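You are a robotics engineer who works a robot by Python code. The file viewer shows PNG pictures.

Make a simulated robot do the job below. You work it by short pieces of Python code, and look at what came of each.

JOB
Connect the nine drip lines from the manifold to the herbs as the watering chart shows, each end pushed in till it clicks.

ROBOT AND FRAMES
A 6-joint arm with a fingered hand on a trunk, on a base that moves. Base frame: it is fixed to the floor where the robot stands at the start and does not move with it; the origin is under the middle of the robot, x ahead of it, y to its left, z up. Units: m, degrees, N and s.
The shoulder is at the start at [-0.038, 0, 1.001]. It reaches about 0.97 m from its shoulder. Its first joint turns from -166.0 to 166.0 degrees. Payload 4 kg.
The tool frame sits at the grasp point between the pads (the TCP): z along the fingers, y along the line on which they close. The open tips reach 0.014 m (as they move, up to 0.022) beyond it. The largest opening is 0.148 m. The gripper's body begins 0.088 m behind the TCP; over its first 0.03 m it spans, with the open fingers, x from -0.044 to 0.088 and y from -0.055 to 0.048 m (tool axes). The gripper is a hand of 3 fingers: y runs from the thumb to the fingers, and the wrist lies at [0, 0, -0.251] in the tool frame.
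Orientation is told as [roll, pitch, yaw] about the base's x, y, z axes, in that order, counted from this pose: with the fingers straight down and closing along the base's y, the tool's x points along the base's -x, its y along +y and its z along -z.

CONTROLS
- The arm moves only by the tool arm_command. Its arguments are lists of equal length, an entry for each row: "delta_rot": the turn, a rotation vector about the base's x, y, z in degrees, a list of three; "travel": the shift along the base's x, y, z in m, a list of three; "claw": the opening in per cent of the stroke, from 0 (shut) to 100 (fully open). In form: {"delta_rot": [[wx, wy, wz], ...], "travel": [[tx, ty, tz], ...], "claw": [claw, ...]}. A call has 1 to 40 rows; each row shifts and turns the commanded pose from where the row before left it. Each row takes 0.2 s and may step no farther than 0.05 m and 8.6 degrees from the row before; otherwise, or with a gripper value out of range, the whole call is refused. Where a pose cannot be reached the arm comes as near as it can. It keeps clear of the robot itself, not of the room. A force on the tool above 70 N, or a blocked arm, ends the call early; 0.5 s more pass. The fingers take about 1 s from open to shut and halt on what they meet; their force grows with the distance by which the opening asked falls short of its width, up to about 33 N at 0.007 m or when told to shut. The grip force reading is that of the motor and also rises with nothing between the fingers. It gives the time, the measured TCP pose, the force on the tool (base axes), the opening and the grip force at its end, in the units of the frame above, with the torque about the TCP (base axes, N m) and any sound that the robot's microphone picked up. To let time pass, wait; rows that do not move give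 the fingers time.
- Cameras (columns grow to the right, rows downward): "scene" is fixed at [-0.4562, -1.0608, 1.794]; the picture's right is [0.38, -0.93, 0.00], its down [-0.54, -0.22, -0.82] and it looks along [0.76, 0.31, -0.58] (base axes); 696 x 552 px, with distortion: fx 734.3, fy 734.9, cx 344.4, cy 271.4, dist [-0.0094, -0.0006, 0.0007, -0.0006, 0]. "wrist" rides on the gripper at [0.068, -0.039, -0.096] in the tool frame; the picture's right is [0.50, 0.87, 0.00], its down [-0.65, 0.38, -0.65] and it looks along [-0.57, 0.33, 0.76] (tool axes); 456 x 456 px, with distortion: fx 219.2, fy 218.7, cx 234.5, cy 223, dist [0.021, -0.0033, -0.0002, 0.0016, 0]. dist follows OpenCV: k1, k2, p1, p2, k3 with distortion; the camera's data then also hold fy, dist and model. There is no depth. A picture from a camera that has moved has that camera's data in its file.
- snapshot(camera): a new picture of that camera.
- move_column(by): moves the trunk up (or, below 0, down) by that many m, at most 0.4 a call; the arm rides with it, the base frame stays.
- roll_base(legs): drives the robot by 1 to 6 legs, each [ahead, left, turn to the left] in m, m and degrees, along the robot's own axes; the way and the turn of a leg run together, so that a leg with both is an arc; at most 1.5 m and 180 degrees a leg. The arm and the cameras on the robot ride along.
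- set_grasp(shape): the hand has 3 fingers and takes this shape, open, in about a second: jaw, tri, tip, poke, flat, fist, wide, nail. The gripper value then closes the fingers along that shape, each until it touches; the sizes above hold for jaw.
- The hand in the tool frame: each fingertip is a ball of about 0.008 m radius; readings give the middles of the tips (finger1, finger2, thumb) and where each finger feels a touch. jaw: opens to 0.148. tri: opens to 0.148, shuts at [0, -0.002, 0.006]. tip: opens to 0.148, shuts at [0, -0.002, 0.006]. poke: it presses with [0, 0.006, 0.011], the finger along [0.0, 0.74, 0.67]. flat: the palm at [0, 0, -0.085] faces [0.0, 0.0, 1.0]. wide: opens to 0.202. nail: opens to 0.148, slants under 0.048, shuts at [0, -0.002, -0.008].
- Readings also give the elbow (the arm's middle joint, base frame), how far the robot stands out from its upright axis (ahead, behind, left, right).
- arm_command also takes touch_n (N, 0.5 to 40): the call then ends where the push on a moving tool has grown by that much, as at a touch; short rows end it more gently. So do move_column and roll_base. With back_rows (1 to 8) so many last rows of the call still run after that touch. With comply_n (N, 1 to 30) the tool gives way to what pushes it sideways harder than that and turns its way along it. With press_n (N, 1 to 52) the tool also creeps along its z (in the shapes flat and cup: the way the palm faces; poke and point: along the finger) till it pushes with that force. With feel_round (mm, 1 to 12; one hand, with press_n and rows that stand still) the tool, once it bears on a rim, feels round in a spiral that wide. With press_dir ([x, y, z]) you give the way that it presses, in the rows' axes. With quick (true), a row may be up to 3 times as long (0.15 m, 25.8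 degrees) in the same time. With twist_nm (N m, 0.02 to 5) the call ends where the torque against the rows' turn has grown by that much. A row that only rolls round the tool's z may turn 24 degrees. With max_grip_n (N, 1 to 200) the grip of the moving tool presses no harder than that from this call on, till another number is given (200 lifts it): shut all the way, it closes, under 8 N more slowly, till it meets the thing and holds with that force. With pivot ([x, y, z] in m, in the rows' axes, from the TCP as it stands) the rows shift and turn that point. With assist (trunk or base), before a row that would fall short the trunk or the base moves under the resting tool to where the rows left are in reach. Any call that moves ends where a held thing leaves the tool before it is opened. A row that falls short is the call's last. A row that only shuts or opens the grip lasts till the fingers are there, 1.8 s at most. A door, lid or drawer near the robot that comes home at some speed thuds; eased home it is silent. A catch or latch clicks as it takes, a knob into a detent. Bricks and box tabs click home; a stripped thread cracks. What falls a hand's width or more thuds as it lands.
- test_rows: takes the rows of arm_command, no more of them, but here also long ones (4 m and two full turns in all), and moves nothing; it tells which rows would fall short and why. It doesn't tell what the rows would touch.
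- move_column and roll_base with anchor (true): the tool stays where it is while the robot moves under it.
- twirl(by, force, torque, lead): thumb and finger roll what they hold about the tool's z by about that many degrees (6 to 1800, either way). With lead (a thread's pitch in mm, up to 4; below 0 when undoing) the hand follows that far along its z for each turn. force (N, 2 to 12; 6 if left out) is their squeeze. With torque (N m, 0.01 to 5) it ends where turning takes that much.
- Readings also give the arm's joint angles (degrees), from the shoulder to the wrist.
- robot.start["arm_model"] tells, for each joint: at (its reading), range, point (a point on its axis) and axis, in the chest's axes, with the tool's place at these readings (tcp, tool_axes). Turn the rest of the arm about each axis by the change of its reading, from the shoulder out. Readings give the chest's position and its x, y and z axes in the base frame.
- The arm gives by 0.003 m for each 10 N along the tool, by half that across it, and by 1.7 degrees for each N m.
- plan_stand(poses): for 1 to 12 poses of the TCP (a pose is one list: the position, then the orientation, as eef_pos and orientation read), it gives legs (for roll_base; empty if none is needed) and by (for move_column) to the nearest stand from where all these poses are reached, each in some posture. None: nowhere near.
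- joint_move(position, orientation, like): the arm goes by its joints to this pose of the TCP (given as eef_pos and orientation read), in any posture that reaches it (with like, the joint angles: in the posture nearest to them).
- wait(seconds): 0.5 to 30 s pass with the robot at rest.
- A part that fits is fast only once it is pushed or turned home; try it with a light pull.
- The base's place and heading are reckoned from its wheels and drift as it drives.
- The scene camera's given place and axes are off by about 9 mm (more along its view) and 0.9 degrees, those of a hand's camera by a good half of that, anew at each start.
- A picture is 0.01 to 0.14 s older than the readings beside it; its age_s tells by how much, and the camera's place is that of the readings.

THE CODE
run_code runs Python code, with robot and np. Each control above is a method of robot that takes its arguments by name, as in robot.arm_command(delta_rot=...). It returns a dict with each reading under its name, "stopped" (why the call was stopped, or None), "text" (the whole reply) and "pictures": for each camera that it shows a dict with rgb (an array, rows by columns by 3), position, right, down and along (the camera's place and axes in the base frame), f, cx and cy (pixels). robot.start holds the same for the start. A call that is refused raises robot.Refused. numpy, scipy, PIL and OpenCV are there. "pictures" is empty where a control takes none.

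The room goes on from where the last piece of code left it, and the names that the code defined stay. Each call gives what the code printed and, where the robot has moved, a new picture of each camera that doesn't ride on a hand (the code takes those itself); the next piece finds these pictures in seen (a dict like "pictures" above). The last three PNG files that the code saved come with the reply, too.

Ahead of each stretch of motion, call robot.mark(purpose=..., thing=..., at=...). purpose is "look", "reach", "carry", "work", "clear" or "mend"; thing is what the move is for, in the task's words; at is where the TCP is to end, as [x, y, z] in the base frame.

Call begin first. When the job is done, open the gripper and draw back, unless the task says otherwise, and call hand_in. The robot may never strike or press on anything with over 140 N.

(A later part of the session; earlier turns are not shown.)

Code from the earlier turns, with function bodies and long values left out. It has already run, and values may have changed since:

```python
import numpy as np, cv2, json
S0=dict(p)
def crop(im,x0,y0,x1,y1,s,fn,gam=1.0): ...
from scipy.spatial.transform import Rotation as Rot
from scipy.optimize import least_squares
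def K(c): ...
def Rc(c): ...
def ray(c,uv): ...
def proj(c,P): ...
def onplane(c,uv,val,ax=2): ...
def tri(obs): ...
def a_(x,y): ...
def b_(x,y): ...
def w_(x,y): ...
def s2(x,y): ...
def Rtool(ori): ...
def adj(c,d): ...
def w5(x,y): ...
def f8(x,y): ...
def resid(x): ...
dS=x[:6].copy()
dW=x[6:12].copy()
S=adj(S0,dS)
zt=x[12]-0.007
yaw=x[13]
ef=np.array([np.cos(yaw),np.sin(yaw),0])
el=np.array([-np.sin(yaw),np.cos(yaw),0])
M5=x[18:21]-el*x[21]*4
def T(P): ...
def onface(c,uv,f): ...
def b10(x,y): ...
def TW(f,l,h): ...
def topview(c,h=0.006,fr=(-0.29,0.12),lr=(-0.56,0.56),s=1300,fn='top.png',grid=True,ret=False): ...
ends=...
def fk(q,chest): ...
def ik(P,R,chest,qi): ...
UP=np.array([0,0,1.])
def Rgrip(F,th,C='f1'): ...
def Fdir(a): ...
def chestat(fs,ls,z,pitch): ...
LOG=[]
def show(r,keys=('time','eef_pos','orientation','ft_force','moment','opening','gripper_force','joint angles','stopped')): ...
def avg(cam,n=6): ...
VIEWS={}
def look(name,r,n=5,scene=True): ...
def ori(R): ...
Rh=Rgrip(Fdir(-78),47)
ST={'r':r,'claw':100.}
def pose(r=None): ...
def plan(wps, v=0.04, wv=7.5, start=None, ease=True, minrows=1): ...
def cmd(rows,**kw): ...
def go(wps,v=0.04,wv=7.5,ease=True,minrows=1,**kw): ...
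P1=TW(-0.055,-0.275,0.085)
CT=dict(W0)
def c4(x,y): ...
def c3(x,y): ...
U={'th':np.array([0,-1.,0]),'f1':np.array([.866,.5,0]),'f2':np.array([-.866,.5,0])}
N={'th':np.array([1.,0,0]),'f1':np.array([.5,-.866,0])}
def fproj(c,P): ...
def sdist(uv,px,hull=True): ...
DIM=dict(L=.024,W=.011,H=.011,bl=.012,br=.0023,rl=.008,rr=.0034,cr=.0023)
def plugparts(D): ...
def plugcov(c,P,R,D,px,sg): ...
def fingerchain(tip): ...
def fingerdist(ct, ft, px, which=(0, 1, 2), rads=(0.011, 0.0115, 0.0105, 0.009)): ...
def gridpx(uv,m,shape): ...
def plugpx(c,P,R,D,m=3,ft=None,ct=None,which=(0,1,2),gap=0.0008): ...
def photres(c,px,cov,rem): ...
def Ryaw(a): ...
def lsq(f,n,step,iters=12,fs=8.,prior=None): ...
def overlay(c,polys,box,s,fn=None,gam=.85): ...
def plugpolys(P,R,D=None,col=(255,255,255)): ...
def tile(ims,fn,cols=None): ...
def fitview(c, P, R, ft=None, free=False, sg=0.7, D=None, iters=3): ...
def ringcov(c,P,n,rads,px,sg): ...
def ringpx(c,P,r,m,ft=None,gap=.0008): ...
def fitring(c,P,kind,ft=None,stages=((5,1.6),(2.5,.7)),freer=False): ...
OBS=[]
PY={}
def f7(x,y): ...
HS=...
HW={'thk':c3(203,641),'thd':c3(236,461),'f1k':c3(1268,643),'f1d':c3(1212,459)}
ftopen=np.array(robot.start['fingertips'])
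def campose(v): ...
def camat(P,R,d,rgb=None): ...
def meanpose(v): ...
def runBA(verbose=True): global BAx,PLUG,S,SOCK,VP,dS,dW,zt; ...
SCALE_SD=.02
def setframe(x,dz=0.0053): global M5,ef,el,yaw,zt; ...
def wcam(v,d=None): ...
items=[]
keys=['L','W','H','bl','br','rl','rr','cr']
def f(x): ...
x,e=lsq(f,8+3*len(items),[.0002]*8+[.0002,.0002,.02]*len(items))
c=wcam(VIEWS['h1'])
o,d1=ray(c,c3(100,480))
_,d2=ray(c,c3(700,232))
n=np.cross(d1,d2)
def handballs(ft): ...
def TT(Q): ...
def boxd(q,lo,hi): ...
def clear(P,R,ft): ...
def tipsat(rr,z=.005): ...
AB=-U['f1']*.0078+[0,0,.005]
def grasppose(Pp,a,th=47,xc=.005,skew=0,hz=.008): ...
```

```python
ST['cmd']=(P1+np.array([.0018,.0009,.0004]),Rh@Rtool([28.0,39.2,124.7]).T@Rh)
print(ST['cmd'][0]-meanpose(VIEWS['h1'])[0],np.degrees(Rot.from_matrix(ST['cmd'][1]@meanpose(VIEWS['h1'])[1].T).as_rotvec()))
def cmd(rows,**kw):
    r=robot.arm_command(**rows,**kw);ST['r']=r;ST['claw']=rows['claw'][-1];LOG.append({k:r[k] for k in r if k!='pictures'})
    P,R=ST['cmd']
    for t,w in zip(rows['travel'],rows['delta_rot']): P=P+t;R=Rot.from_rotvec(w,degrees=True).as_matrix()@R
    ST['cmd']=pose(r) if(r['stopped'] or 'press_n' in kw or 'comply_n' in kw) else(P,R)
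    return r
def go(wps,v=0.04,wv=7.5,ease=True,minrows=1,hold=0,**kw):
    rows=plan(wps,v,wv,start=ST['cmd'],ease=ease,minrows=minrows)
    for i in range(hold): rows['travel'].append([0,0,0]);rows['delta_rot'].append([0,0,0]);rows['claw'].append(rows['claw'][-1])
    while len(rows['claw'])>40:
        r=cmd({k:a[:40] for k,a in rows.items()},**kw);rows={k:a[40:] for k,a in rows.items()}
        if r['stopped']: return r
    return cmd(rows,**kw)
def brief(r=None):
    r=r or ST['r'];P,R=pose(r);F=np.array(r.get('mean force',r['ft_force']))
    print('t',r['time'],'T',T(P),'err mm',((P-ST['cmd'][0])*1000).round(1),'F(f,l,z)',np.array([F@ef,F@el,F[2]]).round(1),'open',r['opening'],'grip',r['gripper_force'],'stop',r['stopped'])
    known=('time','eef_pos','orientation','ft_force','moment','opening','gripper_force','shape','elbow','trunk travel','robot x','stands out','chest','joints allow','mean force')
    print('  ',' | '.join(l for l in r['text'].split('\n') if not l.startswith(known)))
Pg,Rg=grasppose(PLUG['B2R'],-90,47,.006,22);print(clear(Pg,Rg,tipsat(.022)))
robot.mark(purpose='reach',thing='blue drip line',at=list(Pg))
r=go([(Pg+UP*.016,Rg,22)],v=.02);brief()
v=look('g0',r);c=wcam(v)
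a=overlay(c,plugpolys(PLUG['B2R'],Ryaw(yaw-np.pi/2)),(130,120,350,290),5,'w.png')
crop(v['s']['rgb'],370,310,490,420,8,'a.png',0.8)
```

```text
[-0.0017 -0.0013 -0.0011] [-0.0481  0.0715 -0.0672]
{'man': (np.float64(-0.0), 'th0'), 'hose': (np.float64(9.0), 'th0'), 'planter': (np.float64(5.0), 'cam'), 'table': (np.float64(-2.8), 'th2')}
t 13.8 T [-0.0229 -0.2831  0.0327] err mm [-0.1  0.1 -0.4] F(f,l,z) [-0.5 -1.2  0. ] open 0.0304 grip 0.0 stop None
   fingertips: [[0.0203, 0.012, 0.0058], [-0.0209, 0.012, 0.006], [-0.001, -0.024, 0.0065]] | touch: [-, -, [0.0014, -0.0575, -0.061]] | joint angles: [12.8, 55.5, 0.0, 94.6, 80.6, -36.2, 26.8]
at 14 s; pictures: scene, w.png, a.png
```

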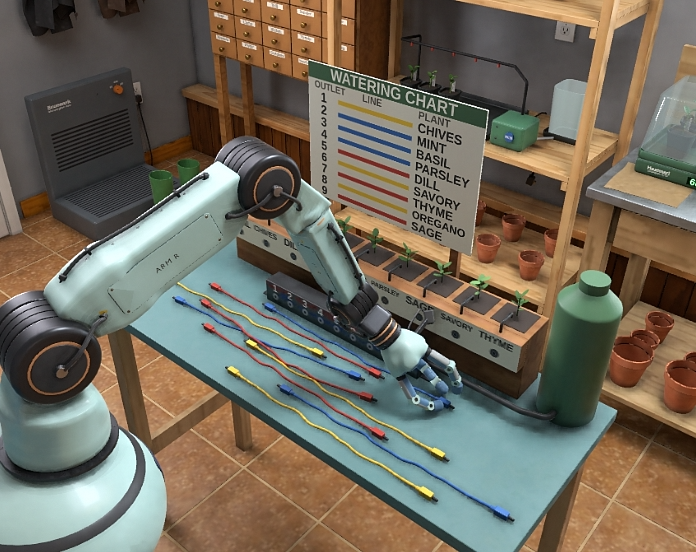

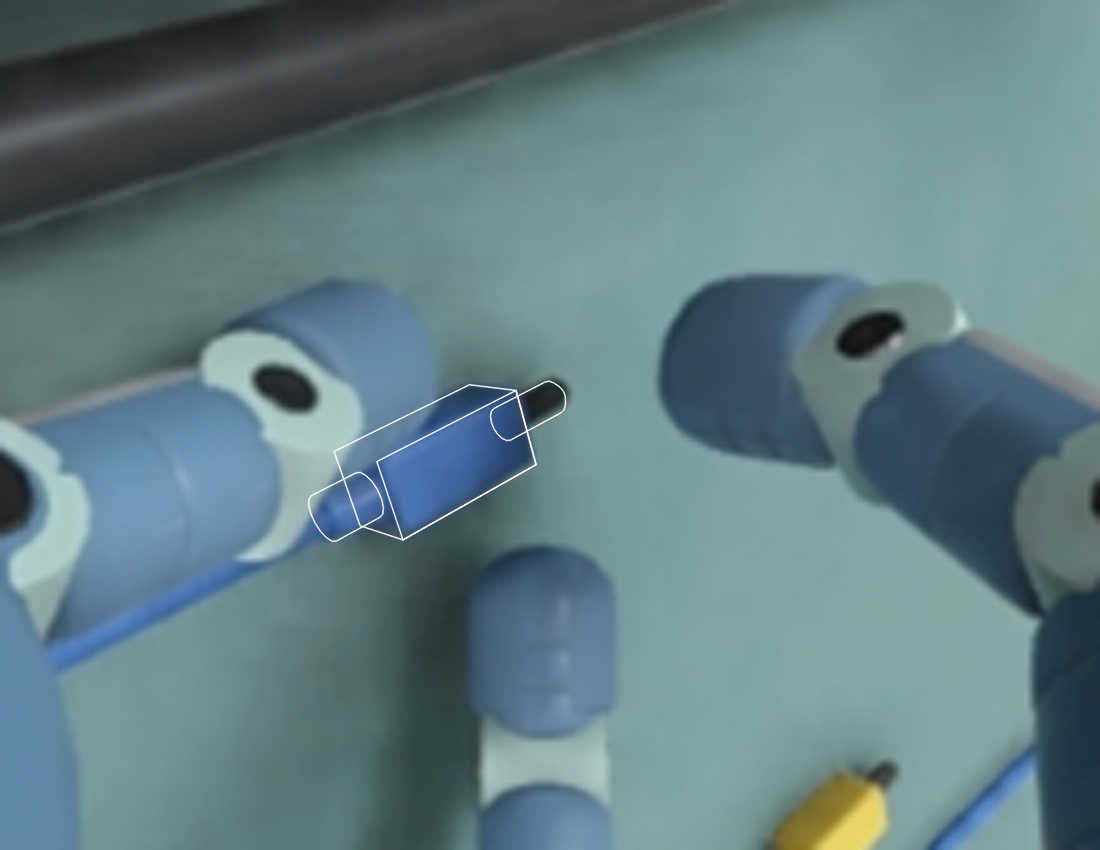

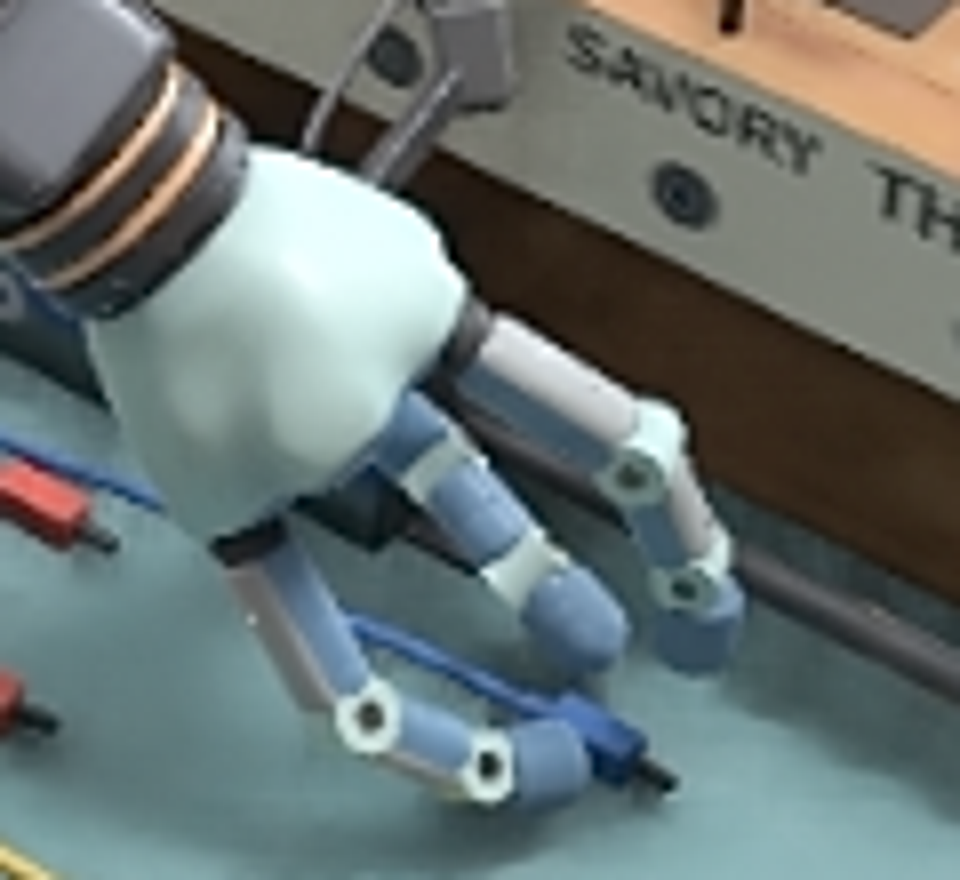

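```python
P,R=meanpose(v);print(T(P+R@np.array([0.0014,-0.0575,-0.061])))
ft=np.array(r['fingertips']);print(clear(P,R,ft));print(TT(P+ft@R.T))
Pp,Rp,e=fitview(c,PLUG['B2R'],Ryaw(yaw-np.pi/2),ft,True);print(T(Pp),np.degrees(np.arctan2(Rp[1,0],Rp[0,0])-yaw),e)
for k,uv in dict(thk=None).items(): pass
crop(v['w']['rgb'],0,0,456,456,3,'w.png',0.7)
for th_ in(47,42):
  for sk in(22,26,30,34):
    Pg_,Rg_=grasppose(PLUG['B2R']-ef*.003,-90,th_,.008,sk,.009);print(th_,sk,clear(Pg_,Rg_,ft))
```

```text
[-0.0001 -0.2062  0.0542]
{'man': (np.float64(0.7), 'th0'), 'hose': (np.float64(12.3), 'th0'), 'planter': (np.float64(5.5), 'cam'), 'plants': (np.float64(17.4), 'cam'), 'table': (np.float64(10.3), 'th2')}
[[-0.0157 -0.3028  0.0459]
 [-0.0438 -0.2881  0.0196]
 [-0.0057 -0.2725  0.0188]]
[-0.0241 -0.2893  0.0026] -89.28207455164555 9.252567614337798
47 22 {'man': (np.float64(3.3), 'th0'), 'hose': (np.float64(13.1), 'th0'), 'planter': (np.float64(8.0), 'cam'), 'table': (np.float64(-4.2), 'th2')}
47 26 {'man': (np.float64(5.6), 'th0'), 'hose': (np.float64(17.3), 'th0'), 'planter': (np.float64(12.9), 'cam'), 'table': (np.float64(-4.2), 'th2')}
47 30 {'man': (np.float64(7.6), 'th0'), 'hose': (np.float64(21.5), 'th0'), 'planter': (np.float64(18.0), 'cam'), 'table': (np.float64(-4.2), 'th2')}
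47 34 {'man': (np.float64(10.5), 'th0'), 'hose': (np.float64(24.8), 'f12'), 'planter': (np.float64(23.3), 'cam'), 'table': (np.float64(-4.2), 'th2')}
42 22 {'man': (np.float64(4.5), 'th0'), 'hose': (np.float64(12.3), 'th0'), 'planter': (np.float64(4.3), 'cam'), 'plants': (np.float64(22.6), 'cam'), 'table': (np.float64(-4.0), 'th2')}
42 26 {'man': (np.float64(6.5), 'th0'), 'hose': (np.float64(16.3), 'th0'), 'planter': (np.float64(8.6), 'cam'), 'table': (np.float64(-4.0), 'th2')}
42 30 {'man': (np.float64(8.1), 'th0'), 'hose': (np.float64(20.5), 'th0'), 'planter': (np.float64(13.1), 'cam'), 'table': (np.float64(-4.0), 'th2')}
42 34 {'man': (np.float64(10.6), 'th0'), 'hose': (np.float64(23.8), 'f12'), 'planter': (np.float64(17.9), 'cam'), 'table': (np.float64(-4.0), 'th2')}
at 14 s; pictures: w.png
```

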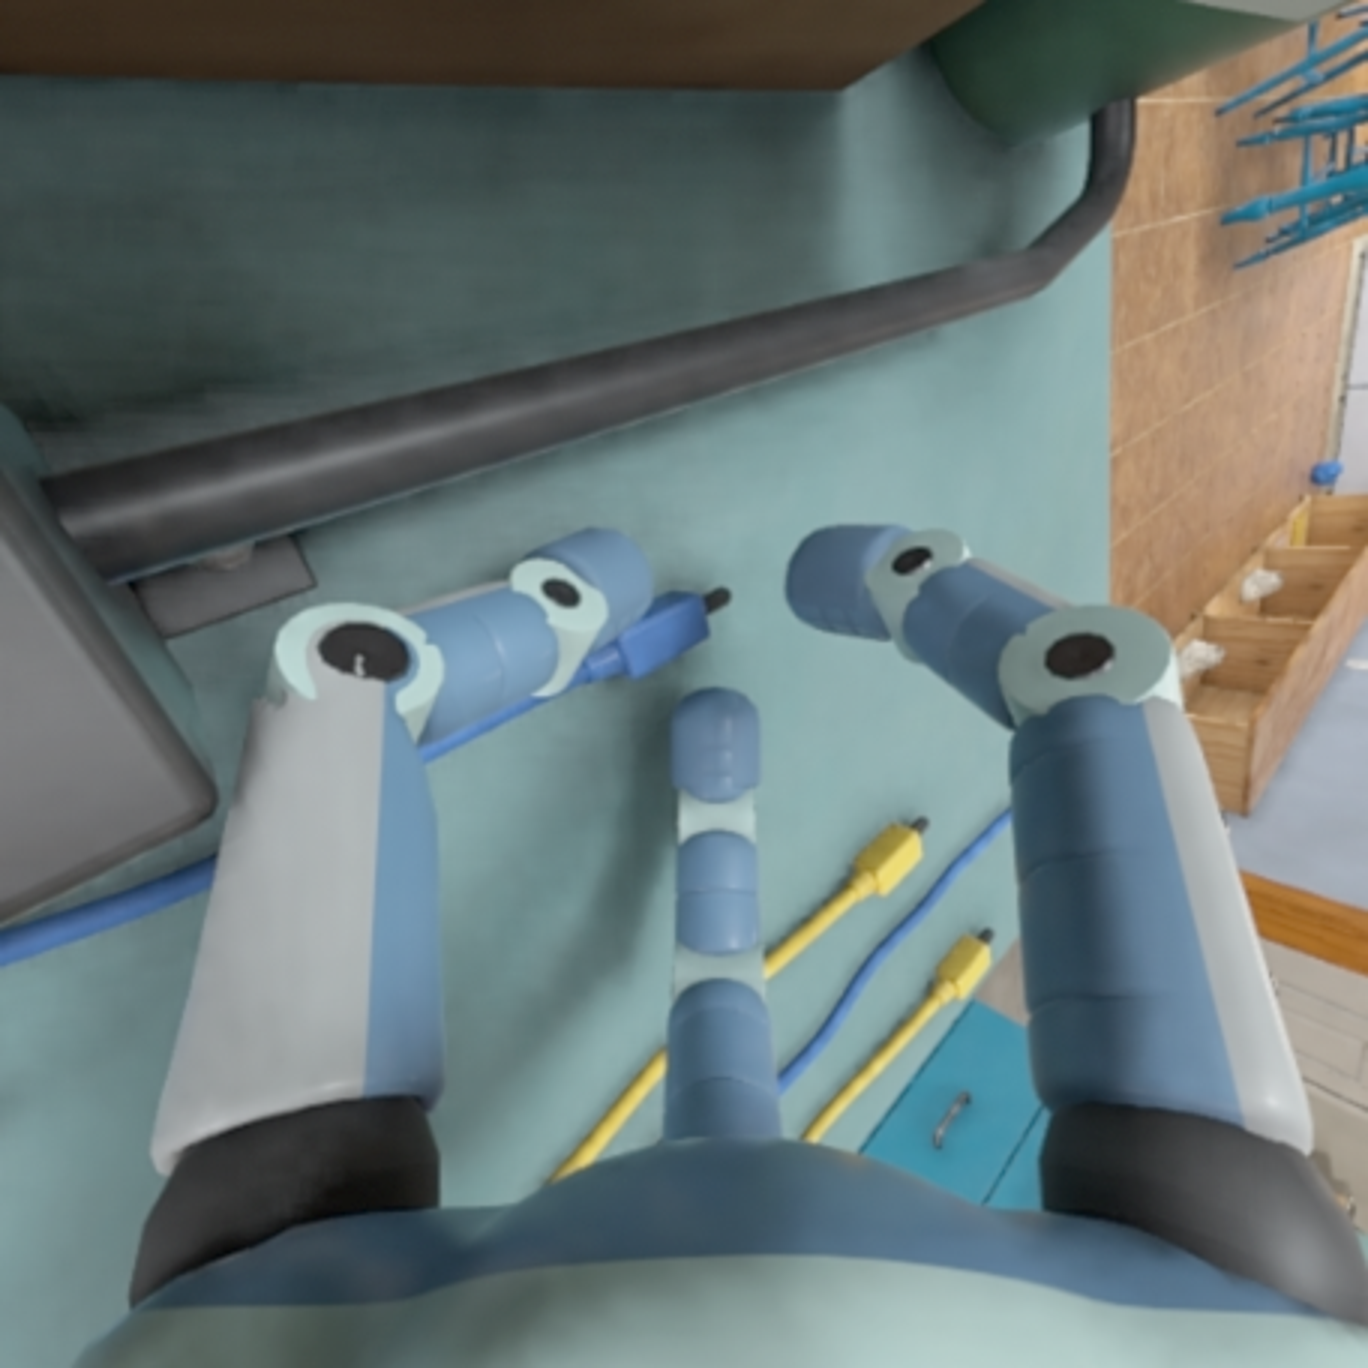

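```python
Pc,Rcm=ST['cmd']
Rg2=Rgrip(Fdir(-65),47)
r=go([(Pc-ef*.006-el*.002-UP*.003,Rg2,22),(Pc-ef*.0065-el*.002-UP*.016,Rg2,22)],v=.003,wv=3,ease=False,touch_n=2.5);brief()
v=look('g1',r);c=wcam(v);P,R=meanpose(v);ft=np.array(r['fingertips']);print(TT(P+ft@R.T),clear(P,R,ft))
a=overlay(c,plugpolys(PLUG['B2R'],Ryaw(yaw-np.pi/2)),(170,150,320,270),5)
b=overlay(adj(v['s'],dS),[],(390,350,470,425),8);tile([a,b],'a.png')
```

```text
t 15.6 T [-0.0299 -0.2836  0.0248] err mm [0. 0. 0.] F(f,l,z) [ 0.3 -0.   0.9] open 0.0308 grip 0.0 stop stopped in row 7: the force on the tool changed by as much as was asked; the commanded pose now lies on the row's line, as far along as the tool got
   fingertips: [[0.0203, 0.012, 0.0058], [-0.0209, 0.012, 0.006], [-0.001, -0.024, 0.0065]] | touch: [-, -, [-0.0045, -0.0257, 0.0153]] | joint angles: [13.7, 55.7, 0.0, 96.8, 73.4, -35.3, 31.3] | stopped in row 7: the force on the tool changed by as much as was asked; the commanded pose now lies on the row's line, as far along as the tool got
[[-0.0216 -0.3032  0.0374]
 [-0.0504 -0.29    0.0111]
 [-0.0131 -0.2726  0.0102]] {'man': (np.float64(7.4), 'th0'), 'hose': (np.float64(20.1), 'th0'), 'planter': (np.float64(15.6), 'cam'), 'table': (np.float64(1.7), 'th2')}
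at 16 s; pictures: scene, a.png
```

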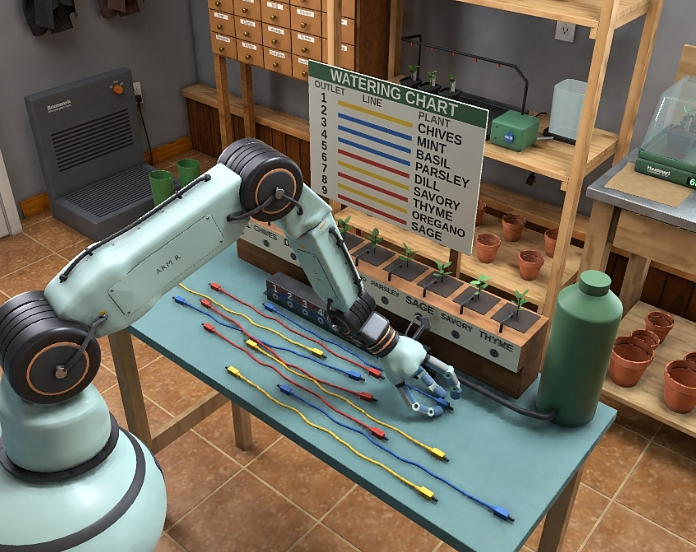

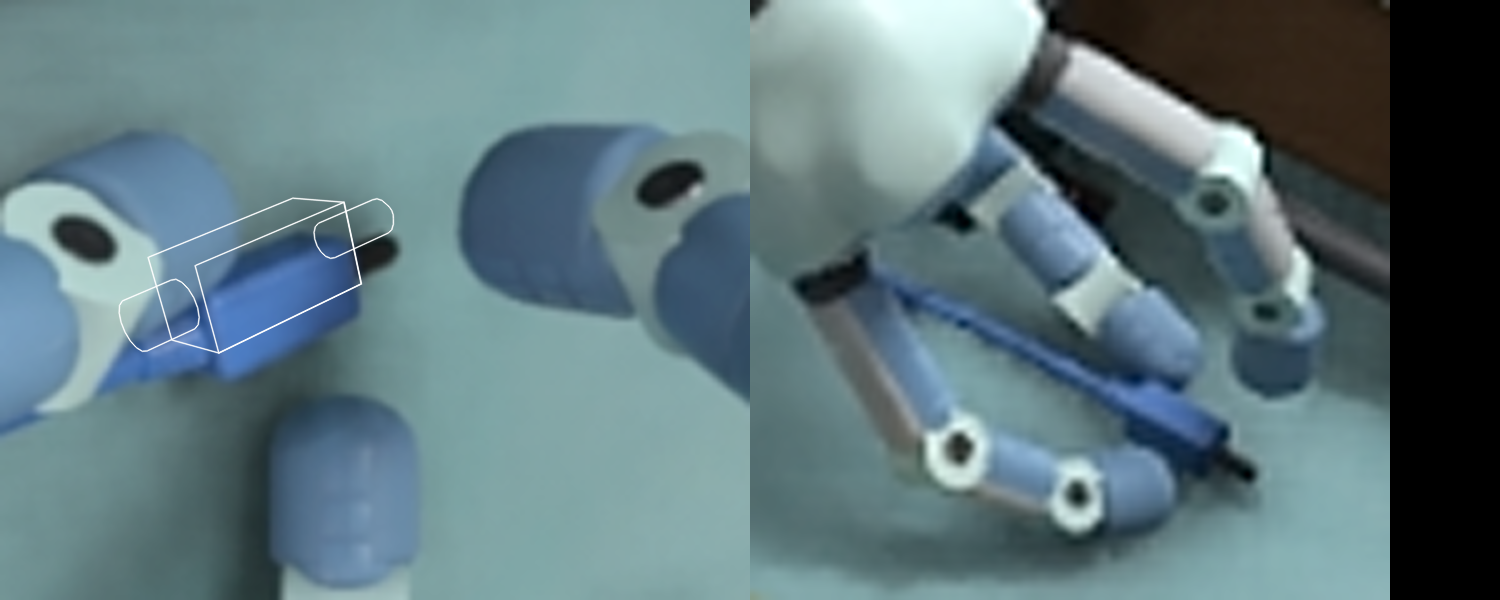

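```python
def head(R): return float(np.degrees(np.arctan2(R[:,0]@el,R[:,0]@ef)))
def pitch(R): return float(np.degrees(np.arcsin(R[2,0])))
Pp,Rp,e=fitview(c,PLUG['B2R']-ef*.004,Ryaw(yaw-np.pi/2),ft,True);print(T(Pp),head(Rp),e)
Pp2,Rp2,e=fitview(c,PLUG['B2R']-ef*.004,Ryaw(yaw-np.pi/2),ft,False);print(T(Pp2),head(Rp2),e)
cs=adj(v['s'],dS);Ps,Rs,e=fitview(cs,Pp2,Rp2,None,iters=1);print(T(Ps),head(Rs),e)
print(T(tri([(c,fproj(c,Pp)[0]),(cs,fproj(cs,Ps)[0])])[0]))
a=overlay(c,plugpolys(Pp,Rp)+[(P+ft@R.T,(255,0,0),'pt')],(180,160,290,250),7)
b=overlay(cs,plugpolys(Ps,Rs)+[(P+ft@R.T,(255,0,0),'pt')],(420,380,470,420),15);tile([a,b],'a.png')
```

```text
[-0.029  -0.2894  0.0012] -90.56956186243697 9.694785878687057
[-0.0275 -0.2867  0.0049] -90.9015634045499 9.935442818267799
[-0.0268 -0.2874  0.0052] -95.28590340775659 13.775210709664663
[-0.0272 -0.2872  0.0052]
at 16 s; pictures: a.png
```

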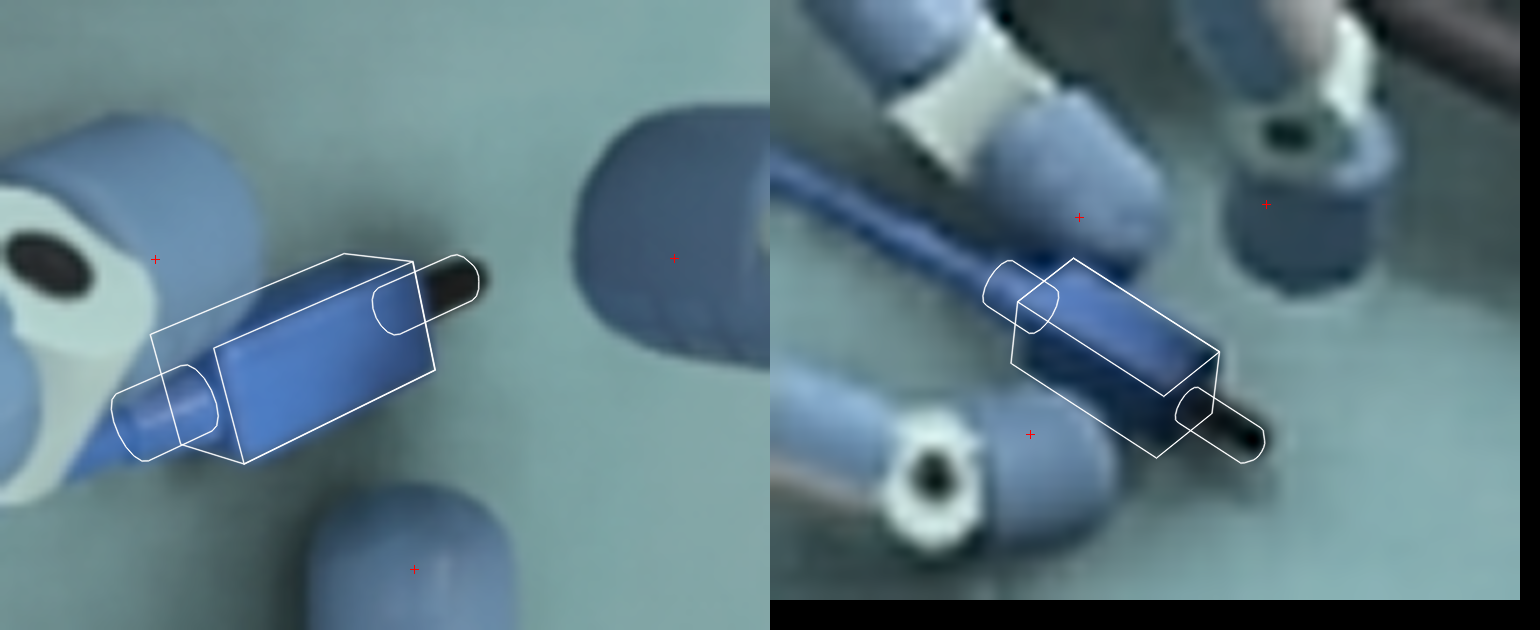

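```python
def rowsof(L): return dict(travel=[[float(a) for a in l[0]] for l in L],delta_rot=[[0.,0.,0.] if len(l)<3 else [float(a) for a in l[2]] for l in L],claw=[float(l[1]) for l in L])
Z3=np.zeros(3)
robot.mark(purpose='reach',thing='blue drip line',at=list(ST['cmd'][0]-el*.002-UP*.002))
r=cmd(rowsof([(-el*.0015+ef*.001,19.5),(-el*.0005-UP*.001,18),(-UP*.001,17),(Z3,0),(Z3,0)]),max_grip_n=6);brief()
def inspect(name,Pp,Rp,box=(180,150,300,250),free=False,iters=3):
    global v,c,cs,ft
    v=look(name,ST['r']);c=wcam(v);cs=adj(v['s'],dS);P,R=meanpose(v);ft=np.array(ST['r']['fingertips'])
    Pp,Rp,e=fitview(c,Pp,Rp,ft,free,iters=iters);print('plug',T(Pp),round(head(Rp),1),round(e,1));print('tips',TT(P+ft@R.T).ravel())
    u=fproj(cs,Pp)[0]
    a=overlay(c,plugpolys(Pp,Rp)+[(P+ft@R.T,(255,0,0),'pt')],box,6)
    b=overlay(cs,[(P+ft@R.T,(255,0,0),'pt')],(u[0]-30,u[1]-28,u[0]+25,u[1]+18),13);tile([a,b],'a.png');return Pp,Rp
Pp,Rp=inspect('g2',Pp2-ef*.003,Rp2)
```

```text
t 17.4 T [-0.0289 -0.2877  0.0217] err mm [-0.7 -2.  -1.1] F(f,l,z) [-0.1  0.1 -0.2] open 0.018 grip 6.4 stop None
   fingertips: [[0.007, 0.0043, 0.0021], [-0.01, 0.0067, 0.0029], [0.0001, -0.0138, 0.0043]] | touch: [-, [-0.0061, 0.0014, 0.0046], [-0.0021, -0.0111, 0.0034]] | joint angles: [13.8, 56.1, 0.0, 96.4, 73.4, -35.3, 31.2]
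plug [-0.0301 -0.291   0.0075] -86.3 9.3
tips [-0.0262 -0.294   0.0263 -0.0394 -0.2906  0.0158 -0.0187 -0.281   0.0138]
at 17 s; pictures: scene, a.png
```

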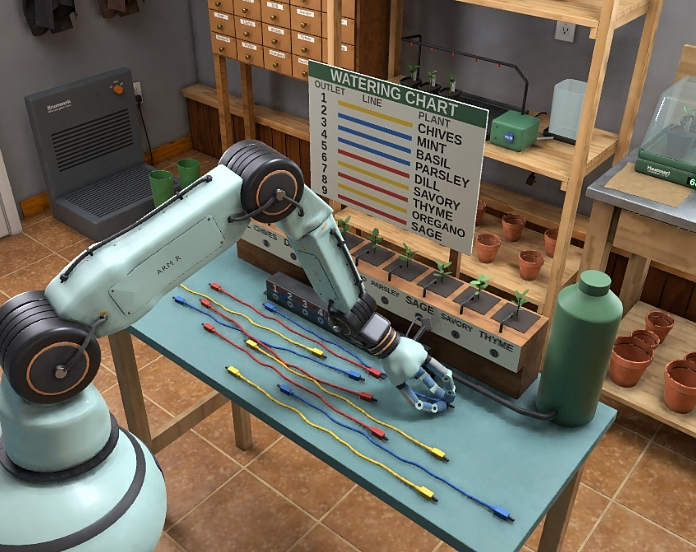

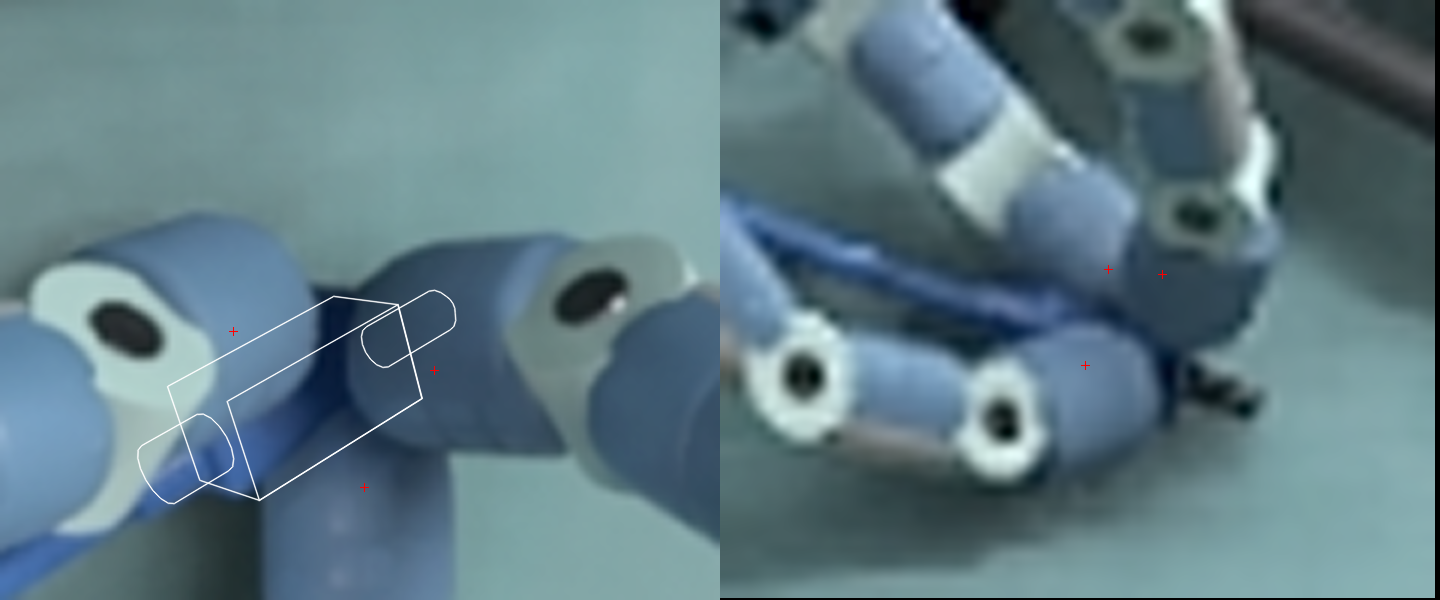

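```python
print(r['text'])
P,R=meanpose(v)
print(TT(P+np.array([[-0.0061,0.0014,0.0046],[-0.0021,-0.0111,0.0034]])@R.T))
vs=avg('scene',16)
crop(vs['rgb'],415,380,470,422,22,'a.png',0.55)
crop(avg('wrist',10)['rgb'],195,175,275,245,14,'w.png',0.55)
```

```text
time: 17.4
eef_pos: [0.568, -0.8449, 0.8202]
orientation: [28.3, 39.4, 137.8]
ft_force: [-0.5, -0.1, -0.3]
mean force: [-0.04, 0.09, -0.15]
moment: [0.0, -0.02, 0.02]
opening: 0.018
gripper_force: 6.4
shape: jaw
fingertips: [[0.007, 0.0043, 0.0021], [-0.01, 0.0067, 0.0029], [0.0001, -0.0138, 0.0043]]
touch: [-, [-0.0061, 0.0014, 0.0046], [-0.0021, -0.0111, 0.0034]]
joint angles: [13.8, 56.1, 0.0, 96.4, 73.4, -35.3, 31.2]
elbow: [0.4088, -0.5704, 1.2977]
joints allow a turn about the tool's z of: [140.0, -200.0]
trunk travel left (down, up): [-0.3, 0.017]
robot x, y, heading: [0.1235, -0.399, -17.6]
stands out: [0.625, 0.26, 0.364, 0.316]
chest position: [0.0798, -0.3842, 1.156]
chest axes: [[0.9486, -0.3006, -0.0987], [0.3021, 0.9533, 0.0], [0.0941, -0.0298, 0.9951]]
[[-0.0328 -0.2894  0.0152]
 [-0.0223 -0.2815  0.014 ]]
at 17 s; pictures: a.png, w.png
```

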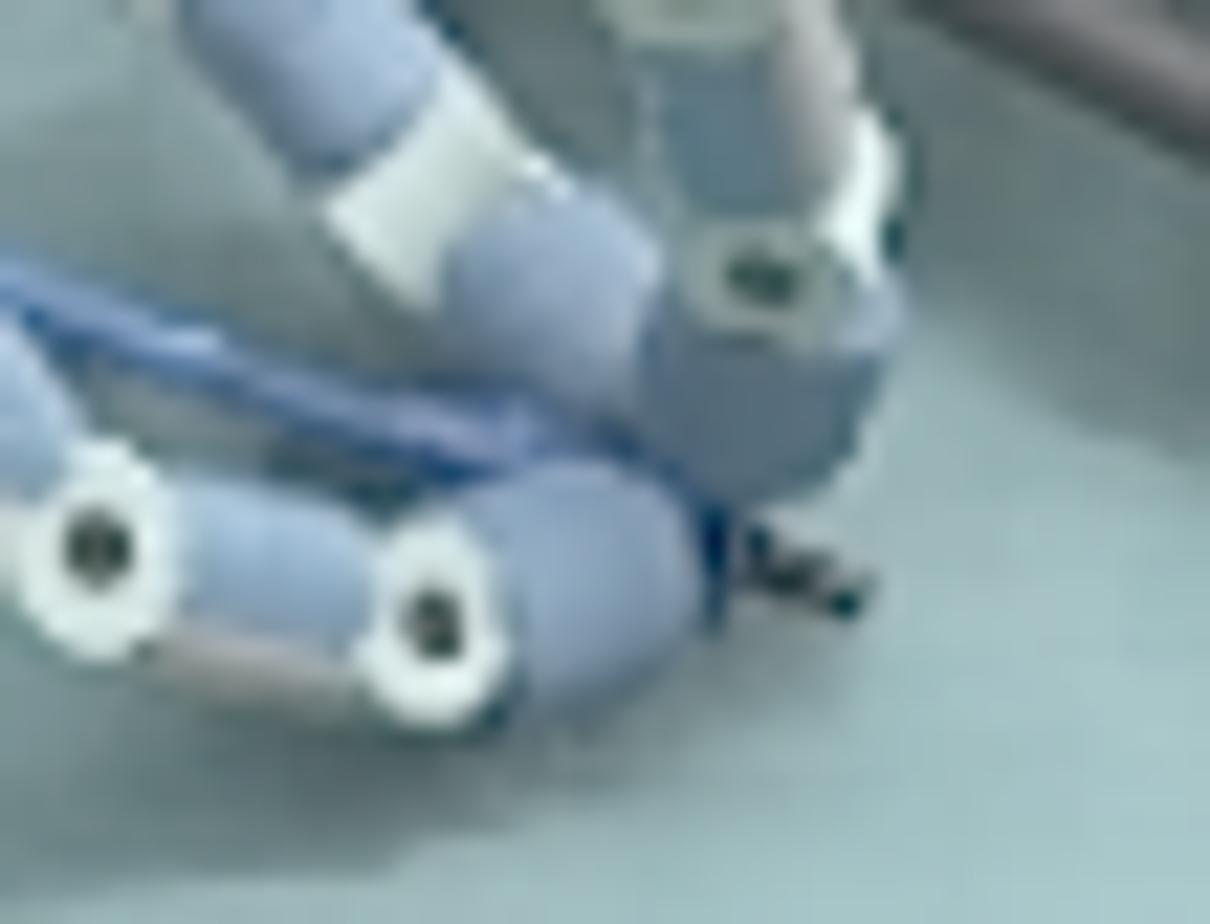

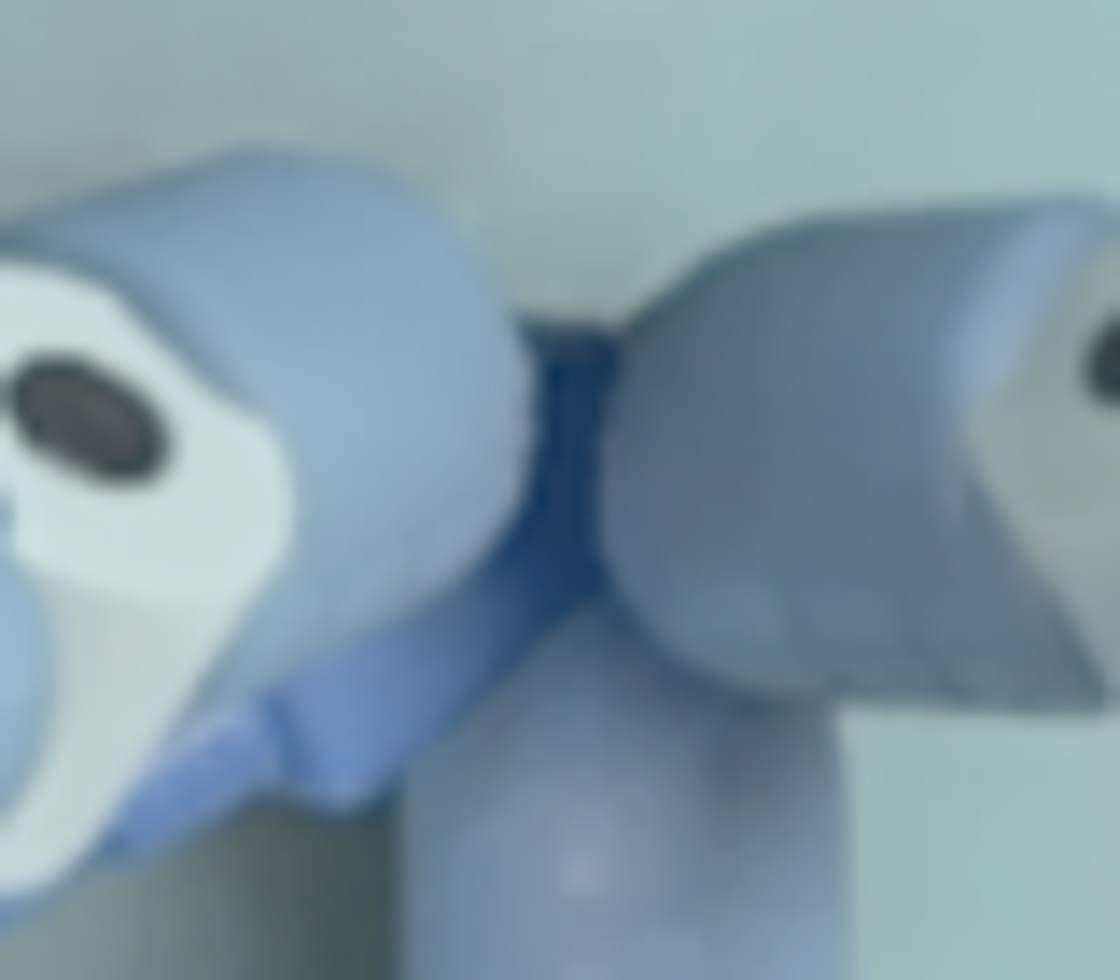

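```python
def fingerchain(tip):
    tip=np.array(tip);rr=np.hypot(*tip[:2]);u=np.r_[tip[:2]/rr,0]
    kr=np.interp(rr,[.006,.018,.082],[.0445,.049,.0655]);kz=np.interp(rr,[.006,.018,.082],[-.038,-.039,-.046])
    dr=np.interp(rr,[.006,.018,.082],[.023,.031,.0774]);dz=np.interp(rr,[.006,.018,.082],[-.012,-.0125,-.0143])
    dj=u*dr+[0,0,dz];a=(tip-dj)/np.linalg.norm(tip-dj)
    return [u*.035+[0,0,-.092],u*kr+[0,0,kz],dj,tip+a*.0015]
def intool(c,P,R):
    c=dict(c);c['position']=R.T@(c['position']-P)
    for k in('right','down','along'): c[k]=R.T@c[k]
    return c
def heldnom(xc=.008,dz=.003,th=47):
    Rg=Rgrip(np.array([1.,0,0]),th);Rp=Rg.T
    return -U['f1']*.0062+[0,0,.0036]+Rp@np.array([DIM['L']/2-xc,0,-dz]),Rp
def fitheld(v,Pt,Rt,use=('w','s'),stages=((4,1.2),(3,.7)),sp=(.002,.0008,.002),sr=(.15,.15,.1),gap=.0003,P0=None):
    P,R=meanpose(v);ft=np.array(v['r']['fingertips']);cams=[]
    if 'w' in use: cams.append((intool(wcam(v),P,R),(0,2)))
    if 's' in use: cams.append((intool(adj(v['s'],dS),P,R),(0,1)))
    Pn,Rn=P0 or(Pt,Rt);sh=np.zeros(2)
    for m,s in stages:
        pxs=[plugpx(c,Pt,Rt,DIM,m,ft,c,(0,1,2) if False else w,gap) for c,w in cams]
        g=lambda x:(Pt+Rt@x[:3],Rt@Rot.from_rotvec(x[3:6]).as_matrix())
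        def f(x):
            o=[]
            for (c,w),px in zip(cams,pxs):
                if len(px)<15: continue
                off=(sh+x[6:8]) if c['f']>500 else 0
                o.append(photres(c,px,*plugcov(c,*g(x),DIM,px+off,s)))
            return np.concatenate(o)
        def pr(x):
            p,r_=g(x);return 25*np.r_[Rn.T@(p-Pn)/sp,Rot.from_matrix(Rn.T@r_).as_rotvec()/sr,(sh+x[6:8])/.4]
        x,e=lsq(f,8,[.00015]*3+[.02]*3+[.15]*2,prior=pr);Pt,Rt=g(x);sh=sh+x[6:8]
    return Pt,Rt,e,sh
def showheld(v,Pt,Rt,extra=[],fn='a.png',gam=.6,wb=(195,170,285,245),half=(28,22)):
    P,R=meanpose(v);c=wcam(v);cs=adj(v['s'],dS);Pw,Rw=P+R@Pt,R@Rt;u=fproj(cs,Pw)[0]
    print('held at',T(Pw),'head %.1f pitch %.1f roll %.1f'%(head(Rw),pitch(Rw),np.degrees(np.arcsin(Rw[2,1]))))
    a=overlay(c,plugpolys(Pw,Rw)+extra,wb,int(720/(wb[2]-wb[0])),gam=gam);b=overlay(cs,plugpolys(Pw,Rw)+extra,(u[0]-half[0],u[1]-half[1],u[0]+half[0],u[1]+half[1]),int(370/half[0]),gam=gam)
    tile([a,b],fn)
Pn,Rn=heldnom(.009)
Pt,Rt,e,sh=fitheld(v,Pn,Rn);print(Rn.T@(Pt-Pn),np.degrees(Rot.from_matrix(Rn.T@Rt).as_rotvec()),e,sh)
showheld(v,Pt,Rt)
```

```text
[ 0.0008 -0.0013  0.0028] [-18.8741   1.3516  -1.1056] 12.590642704349714 [-0.7344 -0.3301]
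held at [-0.0293 -0.2897  0.0145] head -66.4 pitch -1.0 roll -18.9
at 17 s; pictures: a.png
```

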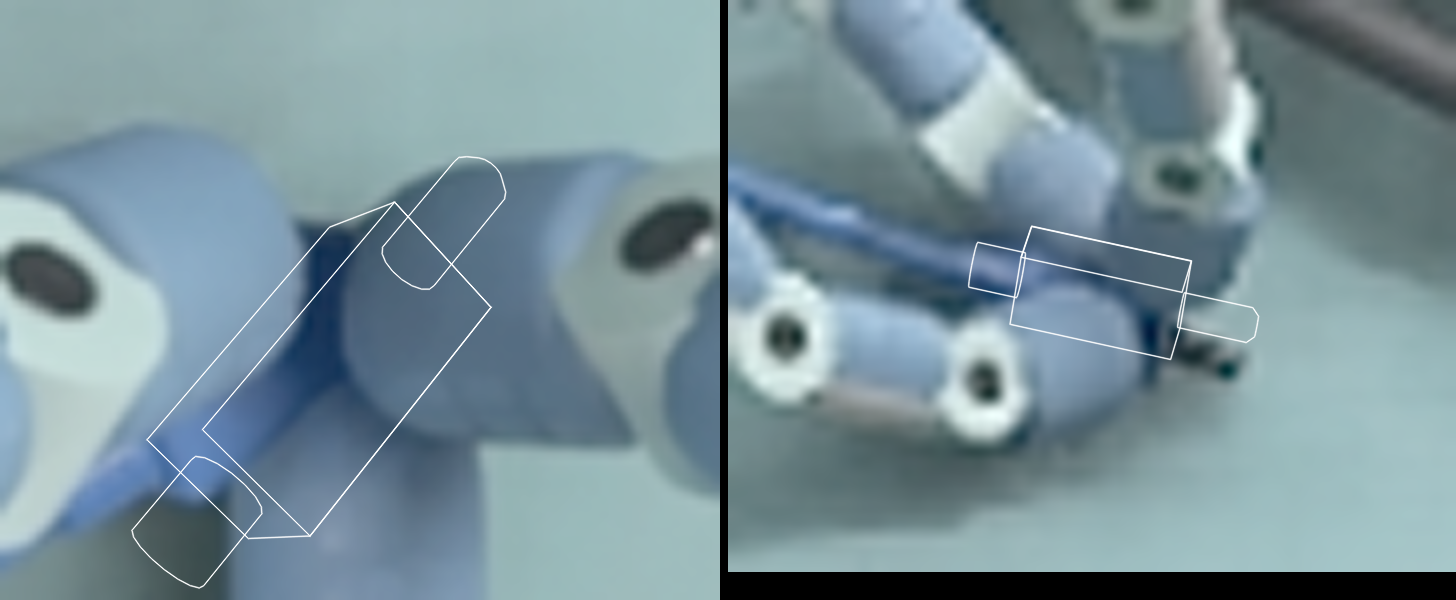

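```python
def w14(x,y): return (195+(x+.5)/14-.5,175+(y+.5)/14-.5)
def s22(x,y): return (415+(x+.5)/22-.5,380+(y+.5)/22-.5)
L,W_,H=DIM['L']/2,DIM['W']/2,DIM['H']/2
def linedist(c,A,B,uv):
    u=fproj(c,np.array([A,B]));d=u[1]-u[0];d/=np.linalg.norm(d);w=np.array(uv)-u[0];return d[0]*w[1]-d[1]*w[0]
def res(x):
    Pp=TW(*x[:3]);Rp=Ryaw(yaw)@Rot.from_euler('ZYX',[x[3],-x[4],x[5]],degrees=True).as_matrix();X=lambda *a:Pp+Rp@np.array(a)
    r=list((fproj(c,X(-L,-W_,H))[0]-w14(345,815))/.6)
    r+=[linedist(c,X(-L,-W_,H),X(L,-W_,H),w14(590,610))/.5,linedist(c,X(-L,-W_,H),X(-L,W_,H),w14(278,705))/.6,linedist(c,X(L,W_,-H),X(L,W_,H),w14(570,325))/.7]
    r+=list((fproj(cs,X(L+.0095,0,0))[0]-s22(850,598))/.4)+[linedist(cs,X(0,0,0),X(.03,0,0),s22(755,552))/.4,linedist(cs,X(0,0,0),X(-.03,0,0),s22(440,425))/.5,x[5]/15]
    return r
s=least_squares(res,[-.029,-.29,.01,-78,0,0]);print(s.x,np.round(s.fun,1))
x=s.x;Pw=TW(*x[:3]);Rw=Ryaw(yaw)@Rot.from_euler('ZYX',[x[3],-x[4],x[5]],degrees=True).as_matrix()
P,R=meanpose(v);showheld(v,R.T@(Pw-P),R.T@Rw)
print((P+ft@R.T-Pw)@Rw*1000)
```

```text
[ -0.0275  -0.2868   0.0081 -79.9464  -1.4372  -5.0575] [-0.5  0.1 -0.8 -0.6  1.8 -1.6 -0.5 -0.9  0.6 -0.3]
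held at [-0.0275 -0.2868  0.0081] head -79.9 pitch -1.4 roll -5.1
[[  6.8205  -1.6364  18.3175]
 [  1.4569 -13.0904   6.6797]
 [ -4.3167   9.0641   6.4212]]
at 17 s; pictures: a.png
```

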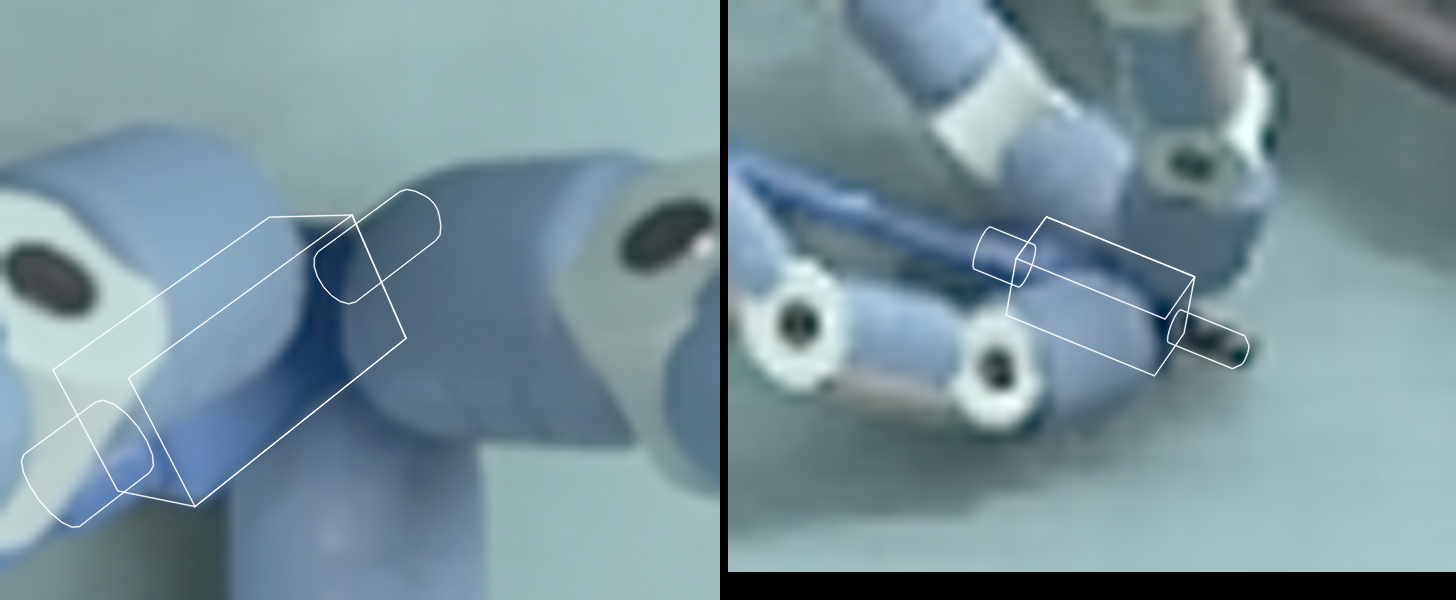

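```python
Pc,Rcm=ST['cmd'];Rn_=Rgrip(Fdir(-76),47)
Pd=Pc-ef*.036-el*.022
robot.mark(purpose='carry',thing='blue drip line',at=list(Pd))
r=go([(Pd,Rn_,0)],v=.015,wv=4);brief()
r=cmd(rowsof([(Z3,21),(Z3,21),(Z3,21)]));brief()
Pp,Rp=inspect('g3',TW(-.0635,-.309,.0053),Ryaw(yaw-np.pi/2))
```

```text
t 18.9 T [-0.0645 -0.3101  0.0232] err mm [-0.4 -2.5  0.4] F(f,l,z) [ 1.  -0.7  0. ] open 0.0164 grip 5.9 stop None
   fingertips: [[0.0061, 0.0036, 0.0023], [-0.0095, 0.0061, 0.0027], [-0.0004, -0.0133, 0.0038]] | touch: [-, [-0.0066, 0.0011, 0.0047], [-0.0023, -0.0116, 0.0042]] | joint angles: [15.2, 56.0, 0.0, 96.8, 82.6, -38.4, 30.4]
t 20.8 T [-0.0652 -0.3094  0.0231] err mm [-0.8 -1.6  0.3] F(f,l,z) [-0.4 -0.3  0.7] open 0.0304 grip 0.0 stop None
   fingertips: [[0.0196, 0.011, 0.0051], [-0.0198, 0.012, 0.0061], [0.0008, -0.0223, 0.0066]] | touch: [-, -, [-0.0048, -0.0237, 0.0151]] | joint angles: [15.2, 55.9, 0.0, 96.9, 82.6, -38.5, 30.4]
plug [-0.0631 -0.3099  0.0056] -98.9 8.7
tips [-0.0601 -0.3282  0.035  -0.0854 -0.3118  0.0096 -0.0464 -0.3027  0.01  ]
at 21 s; pictures: scene, a.png
```

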